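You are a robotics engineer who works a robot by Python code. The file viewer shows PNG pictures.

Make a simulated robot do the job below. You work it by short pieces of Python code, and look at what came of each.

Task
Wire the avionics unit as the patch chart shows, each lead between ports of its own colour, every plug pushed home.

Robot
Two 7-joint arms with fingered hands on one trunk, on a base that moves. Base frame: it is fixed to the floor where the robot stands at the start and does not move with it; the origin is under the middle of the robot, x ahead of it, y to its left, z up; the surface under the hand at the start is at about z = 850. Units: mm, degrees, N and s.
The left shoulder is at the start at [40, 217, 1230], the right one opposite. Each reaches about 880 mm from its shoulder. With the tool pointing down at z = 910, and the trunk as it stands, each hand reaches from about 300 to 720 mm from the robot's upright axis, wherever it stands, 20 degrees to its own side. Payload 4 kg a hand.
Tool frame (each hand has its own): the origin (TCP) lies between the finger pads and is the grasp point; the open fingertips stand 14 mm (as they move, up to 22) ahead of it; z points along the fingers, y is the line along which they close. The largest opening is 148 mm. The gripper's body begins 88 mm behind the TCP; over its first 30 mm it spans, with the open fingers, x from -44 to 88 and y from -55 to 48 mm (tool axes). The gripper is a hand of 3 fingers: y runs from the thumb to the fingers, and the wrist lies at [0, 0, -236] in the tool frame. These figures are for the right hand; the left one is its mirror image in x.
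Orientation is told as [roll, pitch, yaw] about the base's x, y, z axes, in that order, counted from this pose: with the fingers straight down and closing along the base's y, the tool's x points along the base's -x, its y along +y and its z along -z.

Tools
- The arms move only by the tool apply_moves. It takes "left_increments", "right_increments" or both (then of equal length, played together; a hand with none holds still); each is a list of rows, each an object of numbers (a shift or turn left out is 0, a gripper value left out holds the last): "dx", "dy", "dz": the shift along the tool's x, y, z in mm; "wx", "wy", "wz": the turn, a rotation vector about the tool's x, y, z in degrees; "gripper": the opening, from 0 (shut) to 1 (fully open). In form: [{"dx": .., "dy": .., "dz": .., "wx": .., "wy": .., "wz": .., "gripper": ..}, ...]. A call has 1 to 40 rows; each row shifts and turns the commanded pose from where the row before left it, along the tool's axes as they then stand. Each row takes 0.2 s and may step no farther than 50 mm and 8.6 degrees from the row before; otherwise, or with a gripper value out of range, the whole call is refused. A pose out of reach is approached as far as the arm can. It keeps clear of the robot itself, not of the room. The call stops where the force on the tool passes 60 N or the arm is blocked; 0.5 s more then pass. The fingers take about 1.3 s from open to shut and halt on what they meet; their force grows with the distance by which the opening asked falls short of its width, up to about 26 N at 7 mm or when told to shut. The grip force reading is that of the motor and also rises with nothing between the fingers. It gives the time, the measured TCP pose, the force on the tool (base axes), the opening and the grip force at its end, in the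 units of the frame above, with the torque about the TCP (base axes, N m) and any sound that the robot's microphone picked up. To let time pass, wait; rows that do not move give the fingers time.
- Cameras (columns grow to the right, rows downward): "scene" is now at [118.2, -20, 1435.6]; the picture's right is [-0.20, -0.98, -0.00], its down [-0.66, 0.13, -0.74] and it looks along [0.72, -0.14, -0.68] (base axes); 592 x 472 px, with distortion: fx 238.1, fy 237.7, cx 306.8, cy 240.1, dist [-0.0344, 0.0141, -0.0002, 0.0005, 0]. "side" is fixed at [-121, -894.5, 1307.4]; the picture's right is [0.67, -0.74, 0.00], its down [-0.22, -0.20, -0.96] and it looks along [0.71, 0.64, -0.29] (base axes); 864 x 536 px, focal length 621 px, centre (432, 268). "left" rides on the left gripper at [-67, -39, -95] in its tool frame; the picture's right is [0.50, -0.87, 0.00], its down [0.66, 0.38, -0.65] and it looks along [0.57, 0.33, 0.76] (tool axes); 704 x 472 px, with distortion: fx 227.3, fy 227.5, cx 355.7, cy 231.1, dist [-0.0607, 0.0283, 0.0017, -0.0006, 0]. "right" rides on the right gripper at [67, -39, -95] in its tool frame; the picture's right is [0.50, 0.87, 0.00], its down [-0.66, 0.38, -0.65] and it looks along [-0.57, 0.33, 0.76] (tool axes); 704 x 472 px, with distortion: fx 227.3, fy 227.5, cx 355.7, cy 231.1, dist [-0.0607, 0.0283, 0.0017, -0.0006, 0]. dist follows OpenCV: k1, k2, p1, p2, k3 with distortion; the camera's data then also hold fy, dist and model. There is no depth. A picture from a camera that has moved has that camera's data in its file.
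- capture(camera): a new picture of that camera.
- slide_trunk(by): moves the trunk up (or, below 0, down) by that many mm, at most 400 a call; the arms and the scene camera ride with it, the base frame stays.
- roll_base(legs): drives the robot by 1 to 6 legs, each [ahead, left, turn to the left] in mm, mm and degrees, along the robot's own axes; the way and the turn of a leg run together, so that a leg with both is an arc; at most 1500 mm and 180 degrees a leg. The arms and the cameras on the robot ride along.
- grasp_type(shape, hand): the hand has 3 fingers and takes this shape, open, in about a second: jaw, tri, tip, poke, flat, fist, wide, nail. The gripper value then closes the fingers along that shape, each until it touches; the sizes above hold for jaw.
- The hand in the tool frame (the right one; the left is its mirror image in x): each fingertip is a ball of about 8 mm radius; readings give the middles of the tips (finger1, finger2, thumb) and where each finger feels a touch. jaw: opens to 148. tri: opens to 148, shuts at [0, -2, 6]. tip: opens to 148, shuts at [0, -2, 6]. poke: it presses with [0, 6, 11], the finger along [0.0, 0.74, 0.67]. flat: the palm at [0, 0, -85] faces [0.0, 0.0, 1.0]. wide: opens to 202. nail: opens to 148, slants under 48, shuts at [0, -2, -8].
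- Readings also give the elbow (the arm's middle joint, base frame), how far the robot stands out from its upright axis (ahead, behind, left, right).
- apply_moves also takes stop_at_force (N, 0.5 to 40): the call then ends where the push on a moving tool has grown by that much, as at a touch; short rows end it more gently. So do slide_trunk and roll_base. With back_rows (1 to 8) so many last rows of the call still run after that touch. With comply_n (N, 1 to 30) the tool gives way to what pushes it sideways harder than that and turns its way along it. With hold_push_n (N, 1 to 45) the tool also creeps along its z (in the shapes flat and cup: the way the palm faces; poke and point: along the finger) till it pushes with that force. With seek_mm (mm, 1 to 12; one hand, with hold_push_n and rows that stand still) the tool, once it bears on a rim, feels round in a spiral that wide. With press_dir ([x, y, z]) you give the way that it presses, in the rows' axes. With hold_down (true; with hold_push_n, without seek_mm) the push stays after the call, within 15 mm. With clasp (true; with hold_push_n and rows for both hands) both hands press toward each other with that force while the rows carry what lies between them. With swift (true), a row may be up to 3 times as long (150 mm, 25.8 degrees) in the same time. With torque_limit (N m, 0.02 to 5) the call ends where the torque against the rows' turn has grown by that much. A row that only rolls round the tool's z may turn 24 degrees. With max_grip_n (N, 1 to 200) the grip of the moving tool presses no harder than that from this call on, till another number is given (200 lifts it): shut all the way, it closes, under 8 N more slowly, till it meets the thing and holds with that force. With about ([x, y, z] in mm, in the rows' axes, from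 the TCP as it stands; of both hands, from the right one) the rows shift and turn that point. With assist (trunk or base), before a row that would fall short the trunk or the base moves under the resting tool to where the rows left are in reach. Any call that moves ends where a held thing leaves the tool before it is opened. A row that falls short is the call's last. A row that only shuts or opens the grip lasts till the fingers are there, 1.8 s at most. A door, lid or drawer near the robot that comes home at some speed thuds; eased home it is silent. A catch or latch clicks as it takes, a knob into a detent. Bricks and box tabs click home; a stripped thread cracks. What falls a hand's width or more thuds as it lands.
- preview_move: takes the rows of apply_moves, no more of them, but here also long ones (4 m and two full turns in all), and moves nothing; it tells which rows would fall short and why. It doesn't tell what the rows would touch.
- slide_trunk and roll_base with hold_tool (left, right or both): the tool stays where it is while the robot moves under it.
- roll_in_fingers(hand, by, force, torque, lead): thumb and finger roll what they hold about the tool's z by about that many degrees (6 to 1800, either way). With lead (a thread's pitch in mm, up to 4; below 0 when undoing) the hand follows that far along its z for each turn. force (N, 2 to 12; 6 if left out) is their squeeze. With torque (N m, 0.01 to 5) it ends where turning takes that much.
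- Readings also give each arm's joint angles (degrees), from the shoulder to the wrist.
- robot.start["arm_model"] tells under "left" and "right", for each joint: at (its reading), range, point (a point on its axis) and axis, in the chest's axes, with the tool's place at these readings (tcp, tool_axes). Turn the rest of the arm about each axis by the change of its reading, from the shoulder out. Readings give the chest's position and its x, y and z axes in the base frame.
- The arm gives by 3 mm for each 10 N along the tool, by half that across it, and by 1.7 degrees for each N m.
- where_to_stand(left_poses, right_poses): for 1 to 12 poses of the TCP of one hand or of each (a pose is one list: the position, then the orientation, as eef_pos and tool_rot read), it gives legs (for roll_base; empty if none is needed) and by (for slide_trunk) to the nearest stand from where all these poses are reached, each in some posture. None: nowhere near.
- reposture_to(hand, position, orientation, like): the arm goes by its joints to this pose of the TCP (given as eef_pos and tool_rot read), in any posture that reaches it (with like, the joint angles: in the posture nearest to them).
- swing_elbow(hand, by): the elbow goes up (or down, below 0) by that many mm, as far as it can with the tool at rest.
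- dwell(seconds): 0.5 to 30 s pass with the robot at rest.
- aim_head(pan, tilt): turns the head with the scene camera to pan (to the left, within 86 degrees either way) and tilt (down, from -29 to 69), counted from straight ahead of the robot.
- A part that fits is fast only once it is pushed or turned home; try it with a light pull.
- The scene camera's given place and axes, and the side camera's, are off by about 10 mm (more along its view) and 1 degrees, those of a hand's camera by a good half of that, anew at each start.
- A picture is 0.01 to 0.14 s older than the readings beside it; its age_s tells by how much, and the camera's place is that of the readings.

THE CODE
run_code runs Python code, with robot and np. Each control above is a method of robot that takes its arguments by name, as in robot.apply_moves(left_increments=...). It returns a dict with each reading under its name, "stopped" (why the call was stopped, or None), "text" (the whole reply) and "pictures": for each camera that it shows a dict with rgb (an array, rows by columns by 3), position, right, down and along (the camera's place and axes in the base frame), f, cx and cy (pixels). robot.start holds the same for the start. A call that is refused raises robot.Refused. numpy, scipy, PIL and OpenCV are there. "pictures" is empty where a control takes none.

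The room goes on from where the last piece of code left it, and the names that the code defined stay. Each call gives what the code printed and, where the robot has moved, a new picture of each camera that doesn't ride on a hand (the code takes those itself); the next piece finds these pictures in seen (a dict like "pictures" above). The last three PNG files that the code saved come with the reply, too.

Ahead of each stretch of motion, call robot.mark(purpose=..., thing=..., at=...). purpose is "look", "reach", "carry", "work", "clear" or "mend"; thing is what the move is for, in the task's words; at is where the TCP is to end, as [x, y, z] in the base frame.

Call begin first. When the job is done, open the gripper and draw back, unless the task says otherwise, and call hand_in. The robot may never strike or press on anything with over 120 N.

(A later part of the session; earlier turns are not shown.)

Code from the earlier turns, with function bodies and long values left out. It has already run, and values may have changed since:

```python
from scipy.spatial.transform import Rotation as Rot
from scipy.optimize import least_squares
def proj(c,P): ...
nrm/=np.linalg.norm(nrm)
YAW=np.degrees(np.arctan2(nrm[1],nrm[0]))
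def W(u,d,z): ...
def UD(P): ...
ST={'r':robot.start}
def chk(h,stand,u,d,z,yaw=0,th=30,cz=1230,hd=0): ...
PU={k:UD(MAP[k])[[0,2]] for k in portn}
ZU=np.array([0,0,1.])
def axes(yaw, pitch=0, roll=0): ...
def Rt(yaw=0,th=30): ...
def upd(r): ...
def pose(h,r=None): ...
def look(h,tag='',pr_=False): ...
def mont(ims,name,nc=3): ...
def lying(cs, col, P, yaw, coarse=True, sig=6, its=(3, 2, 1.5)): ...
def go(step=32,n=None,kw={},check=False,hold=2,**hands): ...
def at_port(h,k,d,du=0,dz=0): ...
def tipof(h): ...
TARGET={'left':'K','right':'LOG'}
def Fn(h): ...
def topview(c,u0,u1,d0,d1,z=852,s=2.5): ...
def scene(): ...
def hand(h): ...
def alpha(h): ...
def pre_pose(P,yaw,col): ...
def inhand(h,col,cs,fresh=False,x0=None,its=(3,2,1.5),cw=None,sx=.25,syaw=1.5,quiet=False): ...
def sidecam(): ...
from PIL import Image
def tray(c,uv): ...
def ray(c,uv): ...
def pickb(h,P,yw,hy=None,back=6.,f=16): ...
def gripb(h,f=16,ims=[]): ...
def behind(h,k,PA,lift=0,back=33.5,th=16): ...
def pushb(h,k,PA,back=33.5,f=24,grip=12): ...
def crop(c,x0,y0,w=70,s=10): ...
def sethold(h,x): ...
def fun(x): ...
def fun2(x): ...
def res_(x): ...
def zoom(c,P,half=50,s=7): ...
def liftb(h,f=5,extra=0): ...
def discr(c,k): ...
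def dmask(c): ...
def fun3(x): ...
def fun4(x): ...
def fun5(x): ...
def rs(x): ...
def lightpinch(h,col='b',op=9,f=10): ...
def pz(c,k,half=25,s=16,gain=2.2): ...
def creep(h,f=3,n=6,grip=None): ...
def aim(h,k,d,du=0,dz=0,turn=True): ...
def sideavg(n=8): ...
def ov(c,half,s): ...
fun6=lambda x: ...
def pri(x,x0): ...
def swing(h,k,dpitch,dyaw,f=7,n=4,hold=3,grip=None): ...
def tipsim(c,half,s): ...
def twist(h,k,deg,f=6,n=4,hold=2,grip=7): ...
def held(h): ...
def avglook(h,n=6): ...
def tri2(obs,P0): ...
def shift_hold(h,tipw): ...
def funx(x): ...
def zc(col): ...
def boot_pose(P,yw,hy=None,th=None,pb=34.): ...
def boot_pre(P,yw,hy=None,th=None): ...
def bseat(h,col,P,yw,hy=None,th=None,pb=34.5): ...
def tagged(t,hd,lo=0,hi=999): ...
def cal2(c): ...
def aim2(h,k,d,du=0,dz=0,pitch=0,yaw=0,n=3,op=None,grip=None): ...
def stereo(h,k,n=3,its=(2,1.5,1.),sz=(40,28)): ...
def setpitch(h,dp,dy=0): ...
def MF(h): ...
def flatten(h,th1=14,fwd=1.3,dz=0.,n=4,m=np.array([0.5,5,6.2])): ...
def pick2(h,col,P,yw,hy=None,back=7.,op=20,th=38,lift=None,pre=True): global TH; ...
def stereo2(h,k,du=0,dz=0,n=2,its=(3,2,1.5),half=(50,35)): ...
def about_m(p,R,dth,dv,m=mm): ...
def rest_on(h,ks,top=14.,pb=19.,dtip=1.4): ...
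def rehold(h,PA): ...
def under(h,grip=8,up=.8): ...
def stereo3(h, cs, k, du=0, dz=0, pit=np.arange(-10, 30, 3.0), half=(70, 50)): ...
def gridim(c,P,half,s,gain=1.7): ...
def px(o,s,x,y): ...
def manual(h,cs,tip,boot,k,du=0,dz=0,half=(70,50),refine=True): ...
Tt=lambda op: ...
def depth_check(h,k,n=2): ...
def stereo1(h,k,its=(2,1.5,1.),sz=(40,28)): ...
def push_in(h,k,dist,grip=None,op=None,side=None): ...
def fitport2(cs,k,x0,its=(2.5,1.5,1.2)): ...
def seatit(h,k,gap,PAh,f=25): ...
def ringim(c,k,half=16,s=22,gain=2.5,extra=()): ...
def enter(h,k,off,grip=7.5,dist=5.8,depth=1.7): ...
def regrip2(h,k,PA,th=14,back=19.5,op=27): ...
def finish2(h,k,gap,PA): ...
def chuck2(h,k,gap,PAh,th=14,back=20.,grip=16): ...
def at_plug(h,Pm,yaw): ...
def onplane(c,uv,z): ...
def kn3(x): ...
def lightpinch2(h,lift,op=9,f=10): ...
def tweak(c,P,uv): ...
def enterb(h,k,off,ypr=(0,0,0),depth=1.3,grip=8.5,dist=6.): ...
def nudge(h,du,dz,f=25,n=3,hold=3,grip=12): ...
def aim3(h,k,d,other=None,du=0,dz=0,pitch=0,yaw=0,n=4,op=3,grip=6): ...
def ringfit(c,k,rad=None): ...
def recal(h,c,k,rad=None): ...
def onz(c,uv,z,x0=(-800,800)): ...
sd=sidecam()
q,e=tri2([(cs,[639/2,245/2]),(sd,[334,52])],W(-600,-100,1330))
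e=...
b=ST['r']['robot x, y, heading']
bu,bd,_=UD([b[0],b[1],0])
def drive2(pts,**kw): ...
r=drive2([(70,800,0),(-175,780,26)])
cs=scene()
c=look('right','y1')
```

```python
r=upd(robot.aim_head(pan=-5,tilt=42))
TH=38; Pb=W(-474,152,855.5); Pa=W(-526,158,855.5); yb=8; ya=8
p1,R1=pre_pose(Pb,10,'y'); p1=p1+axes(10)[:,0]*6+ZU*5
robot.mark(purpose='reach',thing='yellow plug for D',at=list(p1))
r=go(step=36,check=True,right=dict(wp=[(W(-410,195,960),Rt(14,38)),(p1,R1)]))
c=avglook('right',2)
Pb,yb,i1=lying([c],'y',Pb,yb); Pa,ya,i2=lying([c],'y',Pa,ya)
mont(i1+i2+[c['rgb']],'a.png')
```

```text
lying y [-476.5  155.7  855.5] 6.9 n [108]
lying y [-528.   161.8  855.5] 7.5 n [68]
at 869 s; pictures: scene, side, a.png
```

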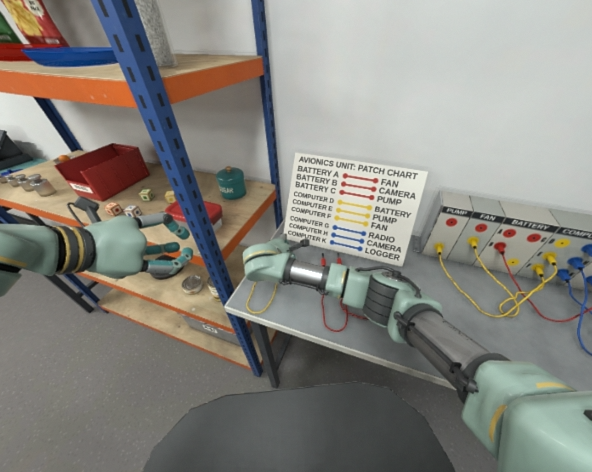

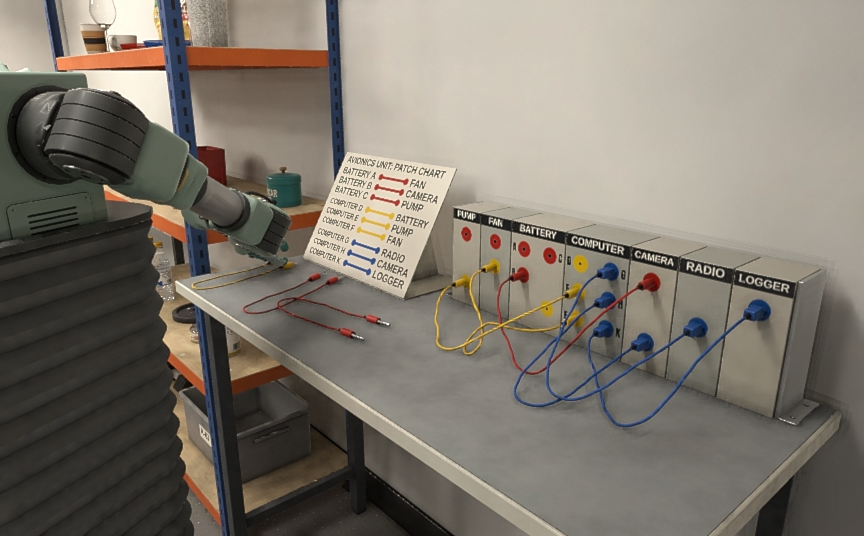

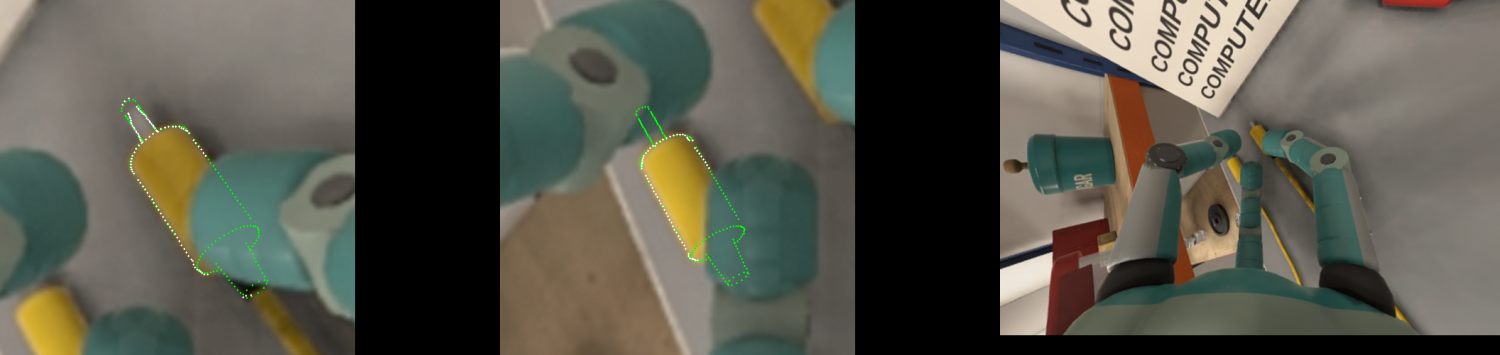

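```python
ok,ims=pick2('right','y',Pb,yb,None,back=6.5); print(ok); mont(ims,'a.png'); TARGET['right']='D'
```

```text
lying y [-476.3  155.4  855.5] 6.9 n [133]
seat: plug from pinch [ 5.7  0.6 -2.7] z 0.6 touch [[18.4, 14.6, 11.0], [-17.9, 15.0, 10.8], None] F [-0.6, -0.1, 2.5]
 tips [[14.7, 6.5, 5.3], [-14.7, 7.6, 5.0], [0.1, -17.6, 4.9]] touch [[17.2, 14.9, 9.2], [-19.5, 14.0, 9.2], None] gf 0.1 F [-2.1, -0.9, 11.3] 
 tips [[12.9, 2.5, 3.9], [-12.8, 3.5, 3.5], [0.2, -14.2, 5.5]] touch [[10.8, 6.9, 7.8], [-10.9, 6.1, 7.2], None] gf 2.9 F [-1.6, -0.8, 6.7] 
STOPPED: stopped in row 4 (right hand): the held thing left the tool; the commanded pose is now the measured one
 tips [[13.6, 6.0, 6.2], [-12.0, 5.6, 5.1], [-0.3, -15.2, 3.9]] touch [[11.4, 9.0, 8.4], [-8.8, 6.9, 6.4], None] gf 2.6 F [0.3, -0.6, 0.9] 
right in tool [ 0.5 -5.  19.7 -3.2  5.2 -0. ] n [101] | tip udz [-476.5  129.   858.7] ypr [3.4 5.2 0.1]
 tips from plug front (along, side, up) [-17.6  -1.3   1.7] thumb [-4.6  0.5 18.2] gap 25.6
True
at 877 s; pictures: scene, side, a.png
```

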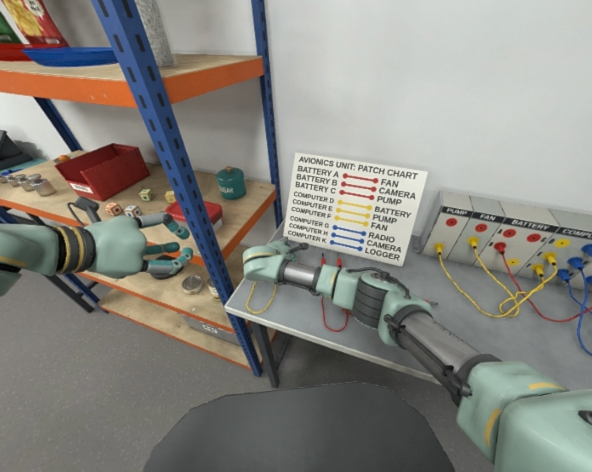

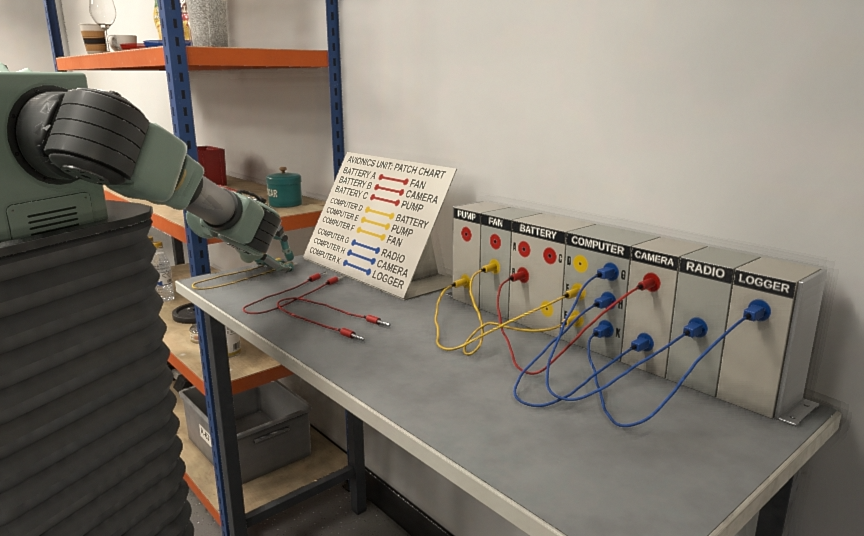

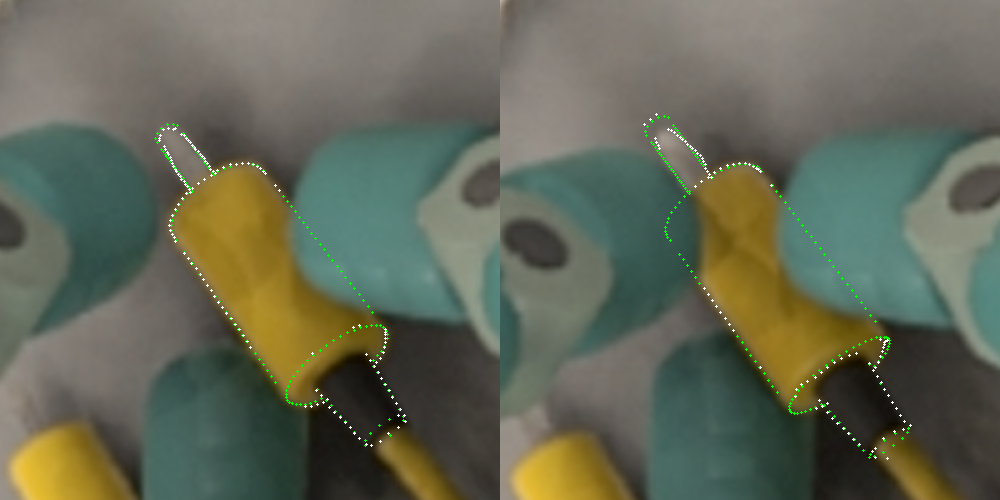

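```python
pr,Rr=pose('right')
robot.mark(purpose='carry',thing='yellow plug for D, aside while the other end is picked',at=list(W(-300,200,945)))
r=go(step=20,check=True,hold=0,right=dict(wp=[(pr+ZU*25,Rr),(W(-430,180,925),Rt(12,38)),(W(-305,200,950),Rt(18,38))]))
hand('right'); print(held('right'))
c=look('right','y'); ims=inhand('right','y',[c]); alpha('right')
cs=scene(); mont(ims+[topview(cs,-600,-200,80,420,s=1.8)],'a.png')
```

```text
tips [[12.9, 6.2, 5.9], [-12.0, 5.6, 5.1], [-0.3, -15.2, 3.9]] touch [[7.8, 6.6, 6.3], [-5.9, 6.6, 6.1], None] gf 2.4 F [-0.5, -0.5, 0.0] 
True
right in tool [-0.4 -4.3 20.3 -0.7  2.8 -0. ] n [104] | tip udz [-315.8  170.3  940.7] ypr [17.1  2.8  0.3]
 tips from plug front (along, side, up) [-17.9  -1.1   1.9] thumb [-5.4 -0.2 19. ] gap 24.9
at 885 s; pictures: scene, side, a.png
```

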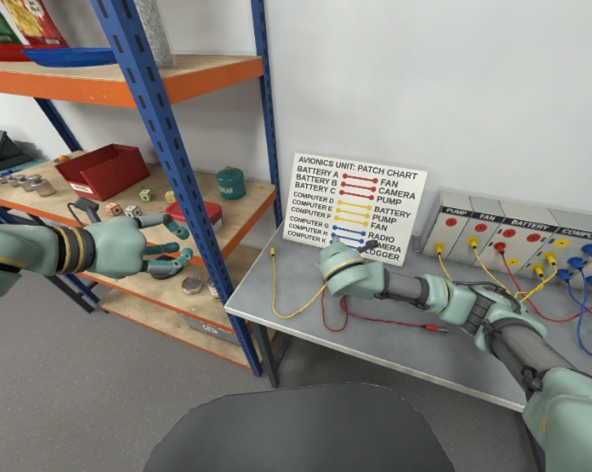

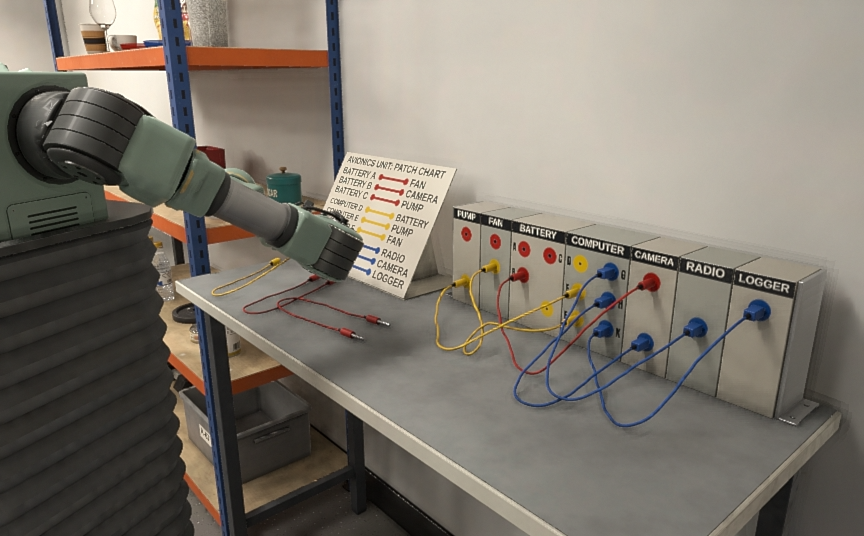

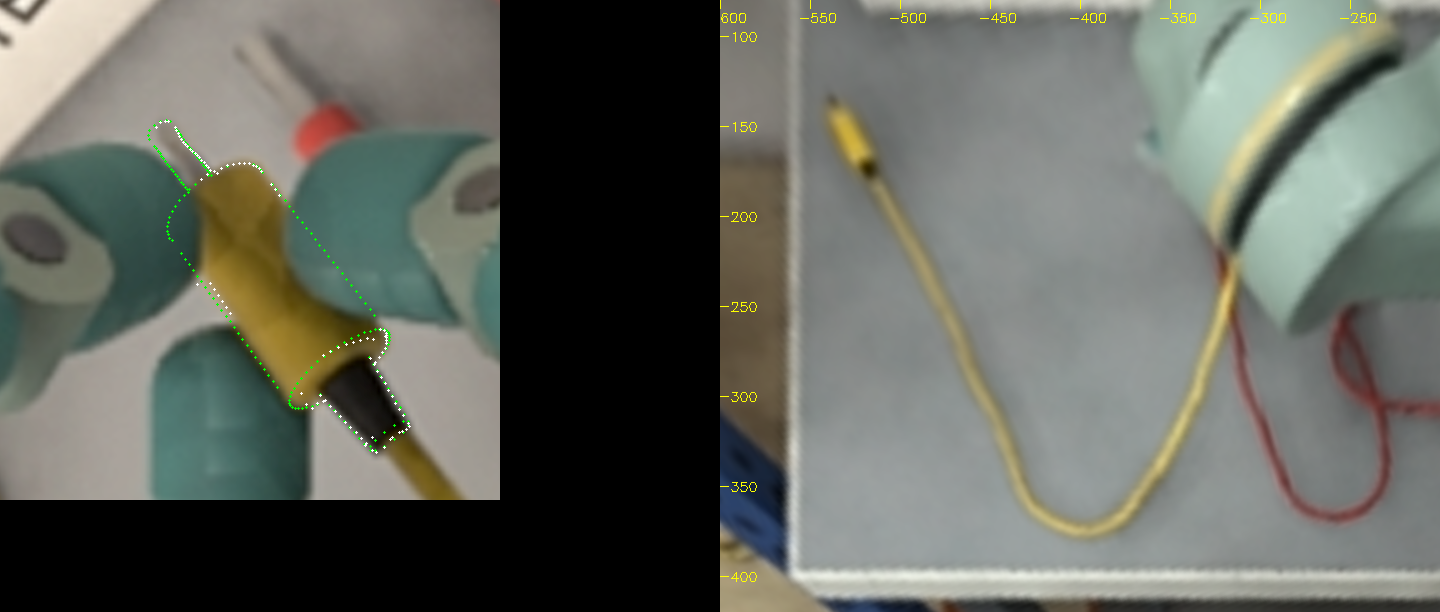

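```python
Pa=W(-524,160,855.5); ya=30
p1,R1=pre_pose(Pa,ya,'y'); p1=p1+axes(ya)[:,0]*6+ZU*5
robot.mark(purpose='reach',thing='yellow plug for BATTERY',at=list(p1))
r=go(step=36,check=True,left=dict(wp=[(W(-485,350,1060),Rt(14,38)),(W(-485,240,950),Rt(28,38)),(p1,R1)]))
print(UD(r['left_elbow']),r['left_joint angles']); hand('right')
c=look('left','y')
Pa,ya,i2=lying([c],'y',Pa,ya)
mont(i2+[c['rgb']],'a.png')
```

```text
left hand would fall short: row 2, 3 (row 2: joint 4 at its end (1 is at the shoulder); short by 10.0 mm and 2.0 degrees; another posture of the arm reaches the last pose; with assist the robot looks for a place from which the rows are in reach)
left fingertips at the last pose, as now bent (base frame): [[710.0, 409.0, 878.0], [722.0, 382.0, 878.0], [731.0, 402.0, 899.0]]
Traceback (most recent call last):
  File "code307", line 4, in <module>
    r=go(step=36,check=True,left=dict(wp=[(W(-485,350,1060),Rt(14,38)),(W(-485,240,950),Rt(28,38)),(p1,R1)]))
  File "code31", line 6, in go
    if 'fall short' in t: print(t); raise RuntimeError('preview')
                                    ^^^^^^^^^^^^^^^^^^^^^^^^^^^^^
RuntimeError: preview
at 886 s; pictures: scene, side
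```

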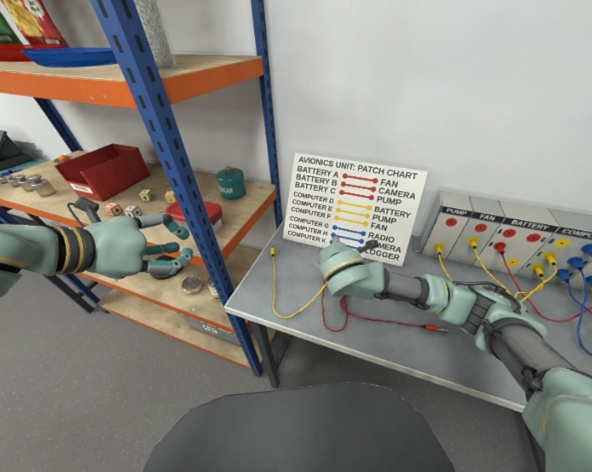

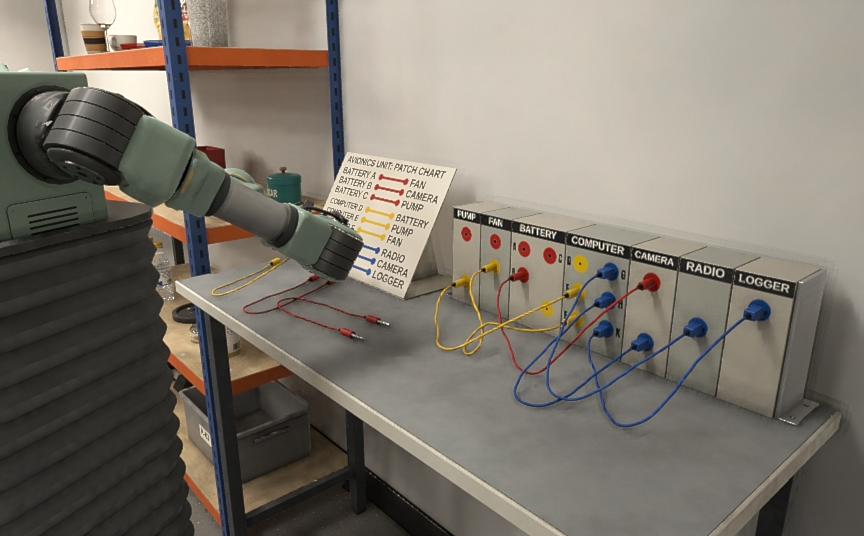

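```python
r=go(step=36,check=True,left=dict(wp=[(W(-505,372,1090),Rt(-4,38)),(W(-472,285,1000),Rt(14,38)),(W(-490,215,930),Rt(28,38)),(p1,R1)]))
print(UD(r['left_elbow']),r['left_joint angles']); hand('right')
c=look('left','y')
Pa,ya,i2=lying([c],'y',Pa,ya)
mont(i2+[c['rgb']],'a.png')
```

```text
[-578.8  515.2 1185.7] [85.5, 9.8, -121.0, 84.0, 50.3, -76.2, -46.8]
 tips [[12.9, 6.2, 5.9], [-12.0, 5.6, 5.1], [-0.3, -15.2, 3.9]] touch [[6.7, 6.3, 7.0], [-7.3, 6.7, 5.7], None] gf 2.7 F [0.4, -0.3, 0.2] 
lying y [-523.6  161.8  855.5] 28.7 n [90]
at 894 s; pictures: scene, side, a.png
```

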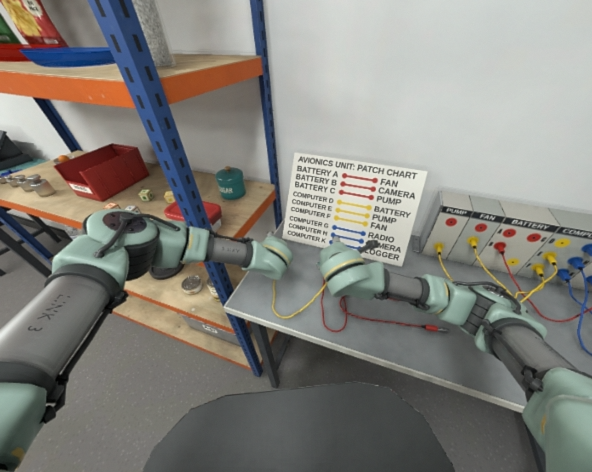

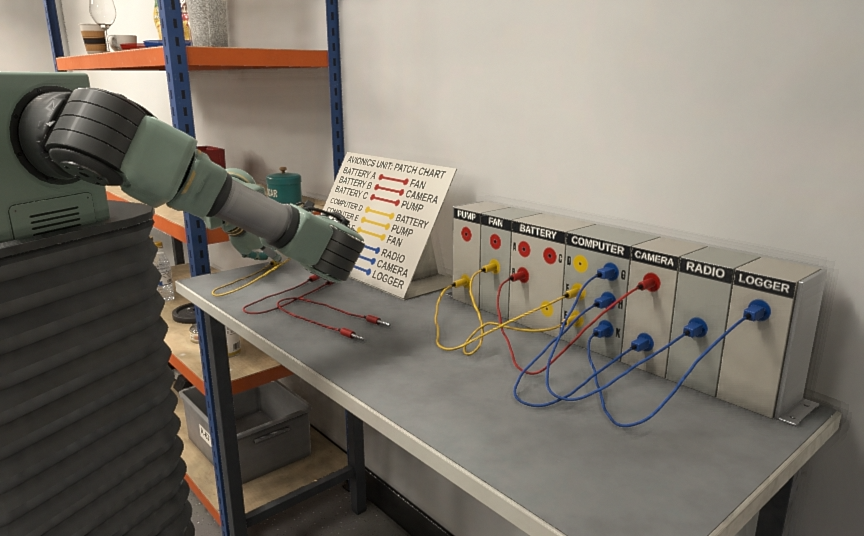

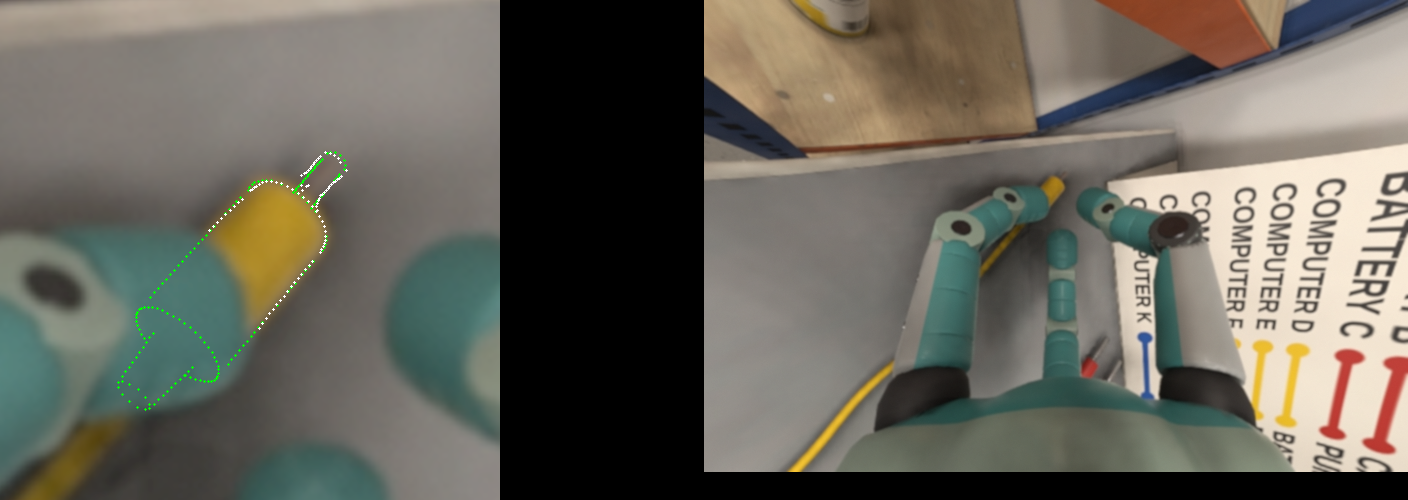

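```python
ok,ims=pick2('left','y',Pa,ya,None,back=6.5); print(ok); mont(ims,'a.png'); TARGET['left']='BATy'; hand('right')
```

```text
lying y [-523.9  161.5  855.5] 29.8 n [110]
seat: plug from pinch [ 6.4 -0.7 -3.7] z 1.6 touch [[-18.1, 14.3, 11.1], [18.1, 15.4, 11.3], None] F [0.2, -0.1, 2.4]
 tips [[-15.6, 7.0, 4.1], [15.0, 6.7, 4.6], [-0.1, -17.7, 6.0]] touch [[-18.1, 13.9, 9.4], [17.8, 13.9, 10.9], None] gf 0.1 F [-2.8, 0.0, 10.9] 
 tips [[-13.8, 3.0, 3.4], [13.1, 3.3, 4.0], [0.0, -13.7, 5.0]] touch [[-11.3, 6.7, 7.7], [12.1, 8.3, 8.0], None] gf 2.9 F [-2.4, -1.1, 6.0] 
STOPPED: stopped in row 4 (left hand): the held thing left the tool; the commanded pose is now the measured one
 tips [[-12.6, 4.6, 4.4], [13.7, 6.9, 5.1], [-0.2, -13.9, 5.2]] touch [[-5.8, 6.1, 6.1], [7.3, 7.2, 5.4], None] gf 2.9 F [0.0, -0.2, 0.1] 
left in tool [ 1.1 -2.3 22.8  0.1 -4.5 -0. ] n [65] | tip udz [-536.2  138.5  854.6] ypr [28.7 -4.4 -0.3]
 tips from plug front (along, side, up) [-19.5   0.6   3.2] thumb [-8.3  1.3 19.3] gap 26.3
True
 tips [[12.9, 6.2, 5.9], [-12.0, 5.6, 5.1], [-0.3, -15.2, 3.9]] touch [[6.6, 7.5, 6.4], [-7.2, 6.1, 5.7], None] gf 2.8 F [0.1, -0.3, -0.2]
at 906 s; pictures: scene, side, a.png
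```

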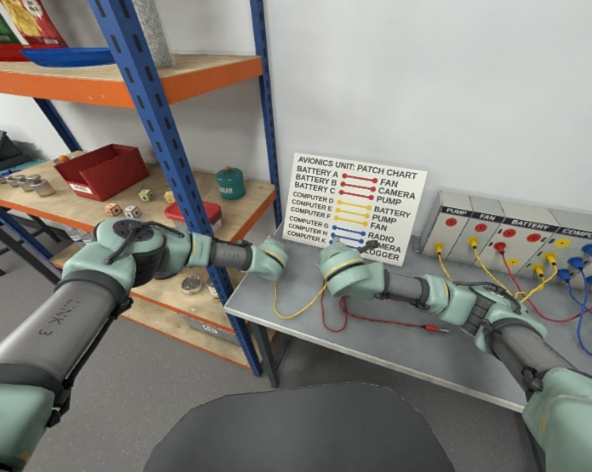

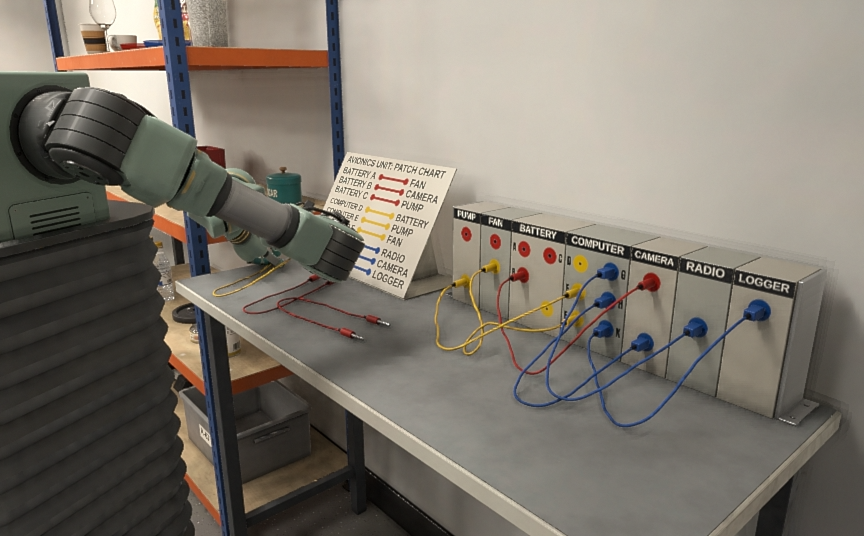

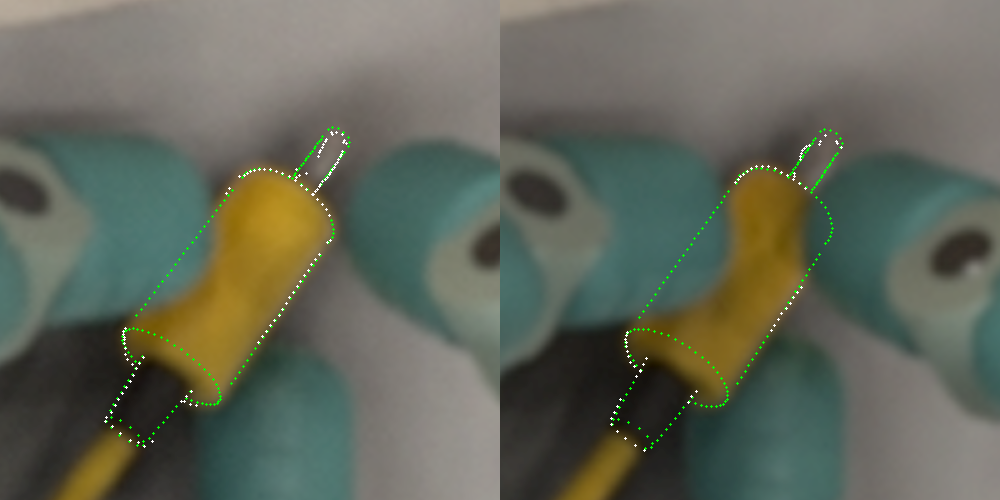

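```python
pl_,Rl=pose('left')
robot.mark(purpose='carry',thing='yellow lead to BATTERY and D',at=list(at_port('left','BATy',12)[0]))
r=go(step=24,check=True,hold=0,left=dict(wp=[(pl_+ZU*28,Rl),(W(-490,210,960),Rt(26,38)),(W(-459,246,1065),Rt(21,38))]),right=dict(wp=[(W(-290,185,975),Rt(20,38)),(W(-241,145,1065),Rt(26,38))]))
hand('left'); hand('right')
if held('left') and held('right') and not r['stopped']:
    r=drive2([(40,790,0),(235,738,0)]); hand('left'); hand('right'); print(UD(r['left_eef_pos']),UD(r['right_eef_pos']))
```

```text
tips [[-13.3, 5.8, 4.3], [13.7, 6.9, 5.1], [-0.2, -13.9, 5.2]] touch [[-5.5, 5.9, 6.1], [7.3, 7.1, 5.9], None] gf 2.5 F [1.1, 0.4, 0.2] 
 tips [[12.5, 7.0, 6.5], [-12.0, 5.6, 5.1], [-0.3, -15.2, 3.9]] touch [[5.8, 6.9, 6.9], [-7.1, 5.7, 6.2], None] gf 3.1 F [-1.0, 0.1, -0.3] 
base [236.3 737.1   0. ] -0.11401844597495625
 tips [[-13.3, 5.8, 4.3], [13.7, 6.9, 5.1], [-0.2, -13.9, 5.2]] touch [[-6.0, 6.5, 6.3], [7.0, 6.7, 5.7], None] gf 2.0 F [0.4, 0.4, -0.4] 
 tips [[12.5, 7.0, 6.5], [-12.0, 5.6, 5.1], [-0.3, -15.2, 3.9]] touch [[7.8, 7.1, 6.7], [-6.2, 6.0, 6.0], None] gf 2.3 F [-0.3, 0.6, -0.8] 
[ 212.1  141.3 1065.7] [ 451.6  144.2 1065. ]
at 915 s; pictures: scene, side
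```

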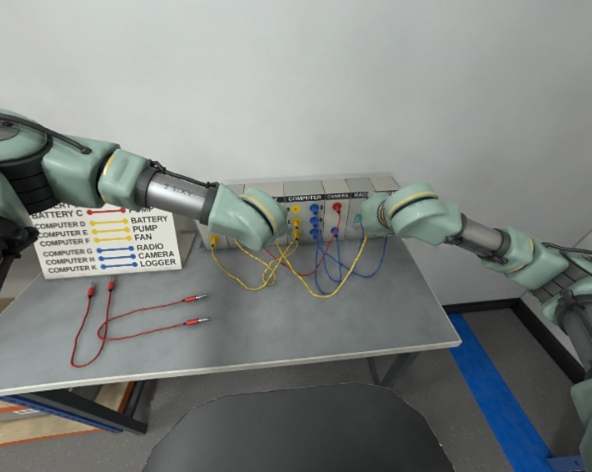

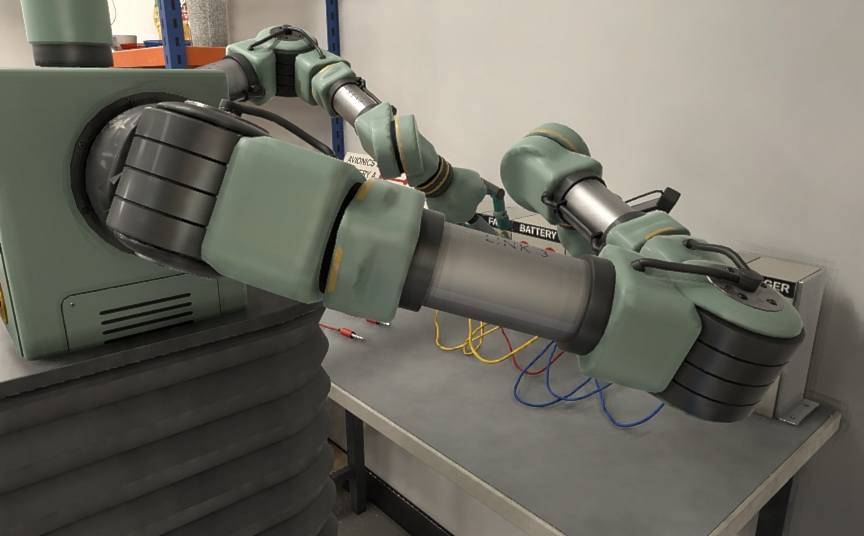

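```python
h,k='left','BATy'; O_=np.array([PU[k][0],0,PU[k][1]]); Pk=W(PU[k][0],0,PU[k][1])
c=look(h,'y'); ims=inhand(h,'y',[c]); alpha(h)
p1,R1=at_port(h,k,13); print(UD(p1))
r=go(step=24,check=True,left=dict(wp=[(W(211,75,985),R1),(p1+ZU*30-nrm*4,R1),(p1,R1)]),right=dict(wp=[(W(400,125,1060),Rt(25,38)),(W(335,103,1050),Rt(48,38))]))
hand('left'); hand('right')
c1=look('left','s',True); c2=look('right','s',True)
mont([c1['rgb'],c2['rgb']],'b.png',2)
mont([gridim(c1,tipof(h)-nrm*20,70,5),gridim(c2,tipof(h)-nrm*20,35,10)],'a.png',2); print([proj(c_,Pk) for c_ in (c1,c2)])
```

```text
left in tool [ 1.  -3.7 22.3  1.   1.7  0. ] n [70] | tip udz [ 214.8  108.3 1055.8] ypr [-3.1  1.8 -0. ]
 tips from plug front (along, side, up) [-19.9   1.2   3.5] thumb [-6.6  1.3 18.8] gap 27.0
[210.2  46.  908.6]
 tips [[-13.3, 5.8, 4.3], [13.7, 6.9, 5.1], [-0.2, -13.9, 5.2]] touch [[-5.4, 6.1, 5.1], [6.8, 7.0, 5.7], None] gf 2.1 F [-0.4, 0.3, 1.4] 
 tips [[12.5, 7.0, 6.5], [-12.0, 5.6, 5.1], [-0.3, -15.2, 3.9]] touch [[7.5, 6.8, 7.6], [-7.1, 6.1, 6.2], None] gf 2.6 F [0.3, 0.4, 1.0] 
left ports ['C', 'BATy', 'D'] vis-read [-2.1 -0.6 -1.6] maxres 0.2763937892002559
right ports ['C', 'D'] vis-read [ 1.  -2.  -1.5] maxres 0.05911246571037054
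origin 288 138 scale 5
origin 331 123 scale 10
[array([[384.8, 175. ]]), array([[367.6, 133.9]])]
at 927 s; pictures: scene, side, b.png, a.png
```

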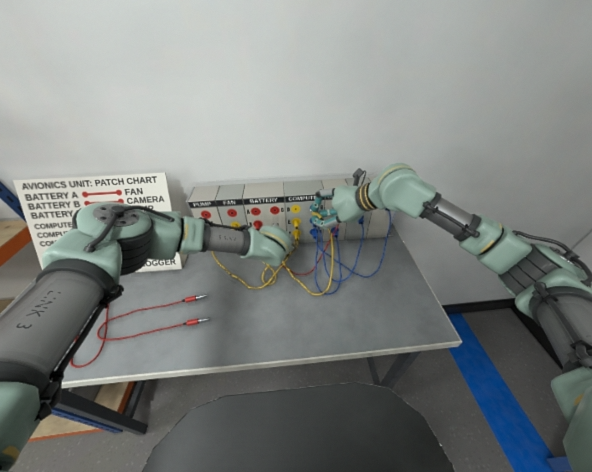

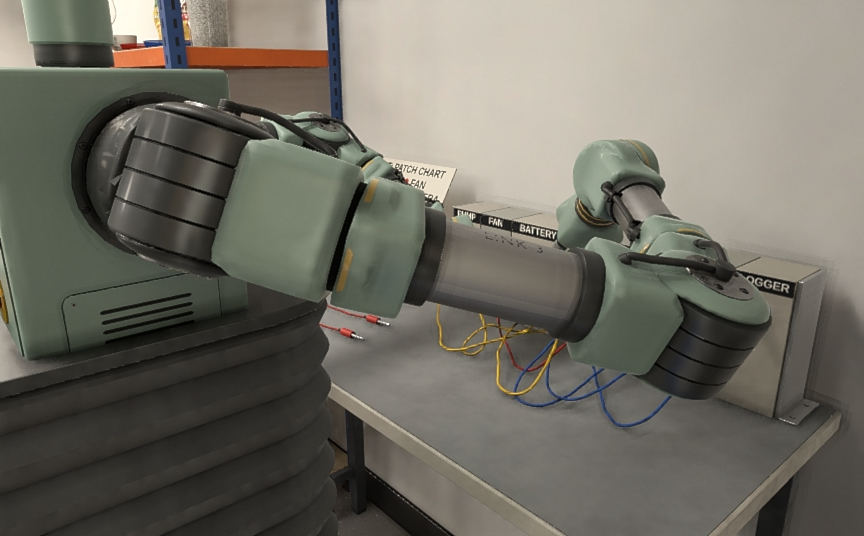

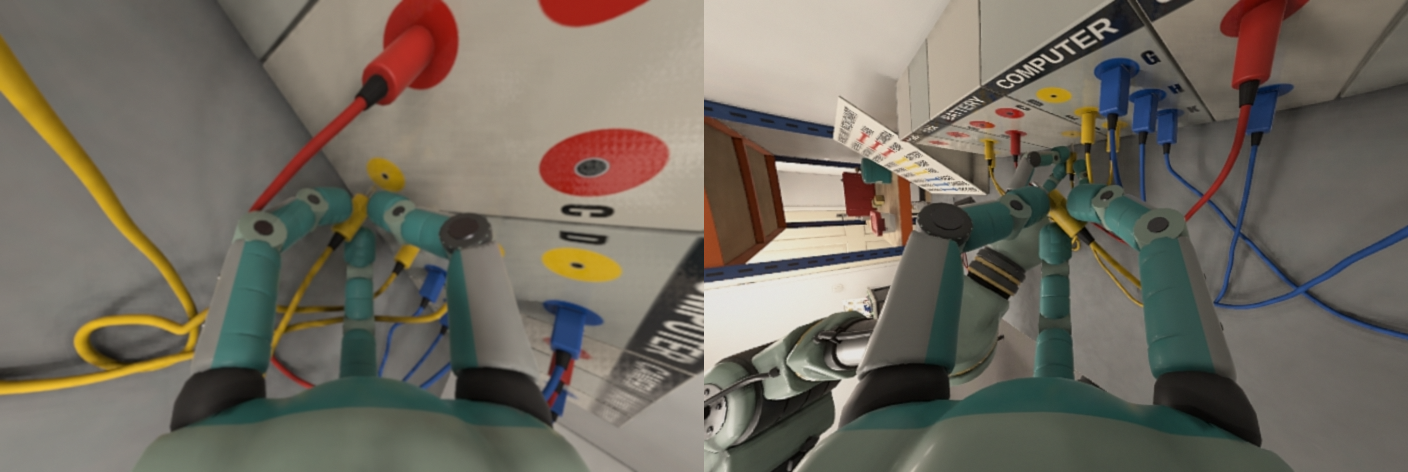

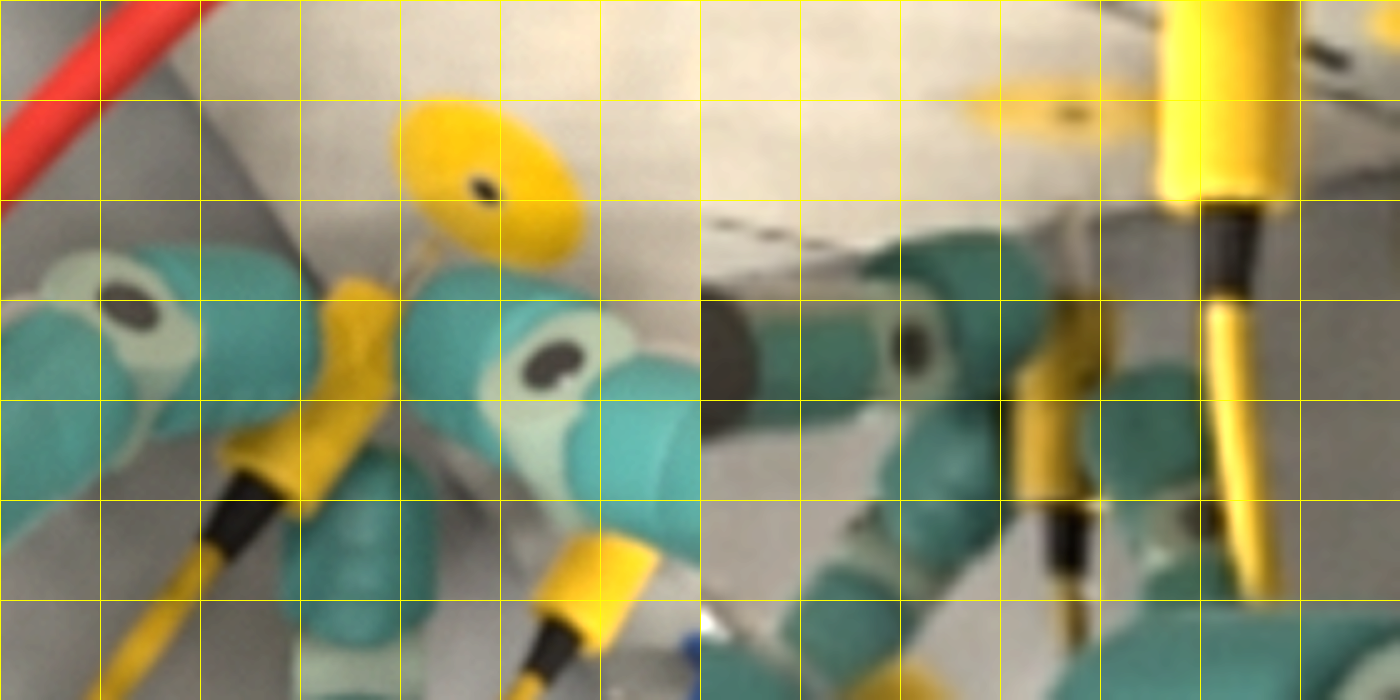

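```python
manual(h,[c1,c2],[px((288,138),5,437,243),px((331,123),10,372,208)],[px((288,138),5,213,550),px((331,123),10,367,573)],k,half=(50,35))
```

```text
len 50.62896335166175 pitch 0.7204686120996422 yaw 1.9167485215676026 [-0.1  0.2 -0.2 -0.4] [ 0.2 -0.2  0.1  0.6]
left in tool [ 2.1 -2.9 23.8  1.8 -0.7 -0. ] n [89, 106] | tip udz [212.2  11.6 895.5] ypr [ 0.7 -0.7 -0.2]
 tips from plug front (along, side, up) [-20.6   2.5   4.9] thumb [-7.4  2.5 20.3] gap 27.0
 touches [array([-19.9,   8.1,   4.8]), array([-20.4,  -4.1,   3.7])]
tip-target [ 0.7 11.6 -1.7] F [-0.3 -0.5  0.5]
at 927 s; pictures: a.png
```

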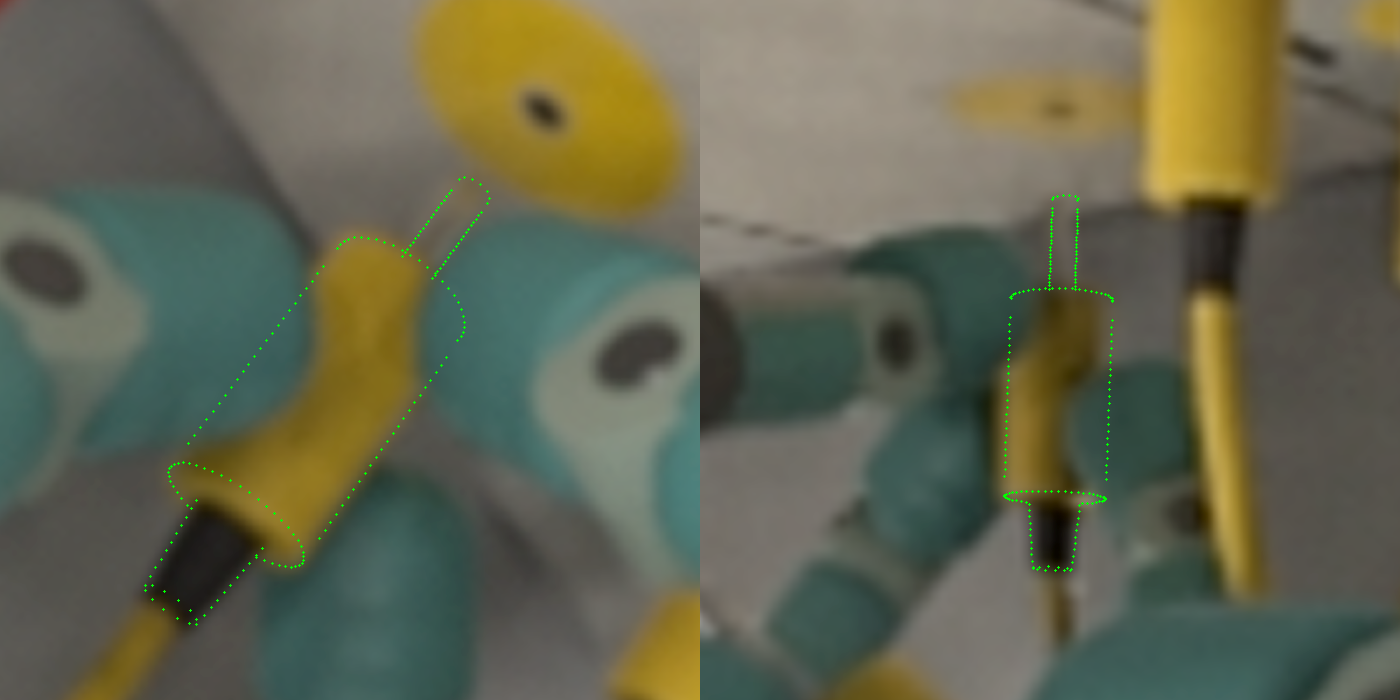

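```python
aim2(h,k,3.4,pitch=0,op=3,grip=6)
c1,c2=stereo1(h,k)
```

```text
tips [[-12.1, 3.6, 5.6], [13.2, 5.3, 5.3], [0.3, -10.6, 3.2]] touch [[-5.3, 5.0, 5.9], [6.9, 5.1, 6.6], [0.0, -4.3, 8.3]] gf 6.1 F [-0.1, 0.2, 0.0] 
left in tool [ 1.9 -4.9 23.4  2.2  0.6 -0. ] n [72, 83] | tip udz [211.4   2.5 899.1] ypr [0.7 1.2 0.3]
 tips from plug front (along, side, up) [-19.7   2.1   4.5] thumb [-11.6   2.   17.4] gap 25.3
tip-port [-0.2  2.5  1.8] F [-0.1  0.2  0. ]
origin 358 169 scale 20
origin 355 124 scale 29
at 930 s; pictures: scene, side, a.png
```

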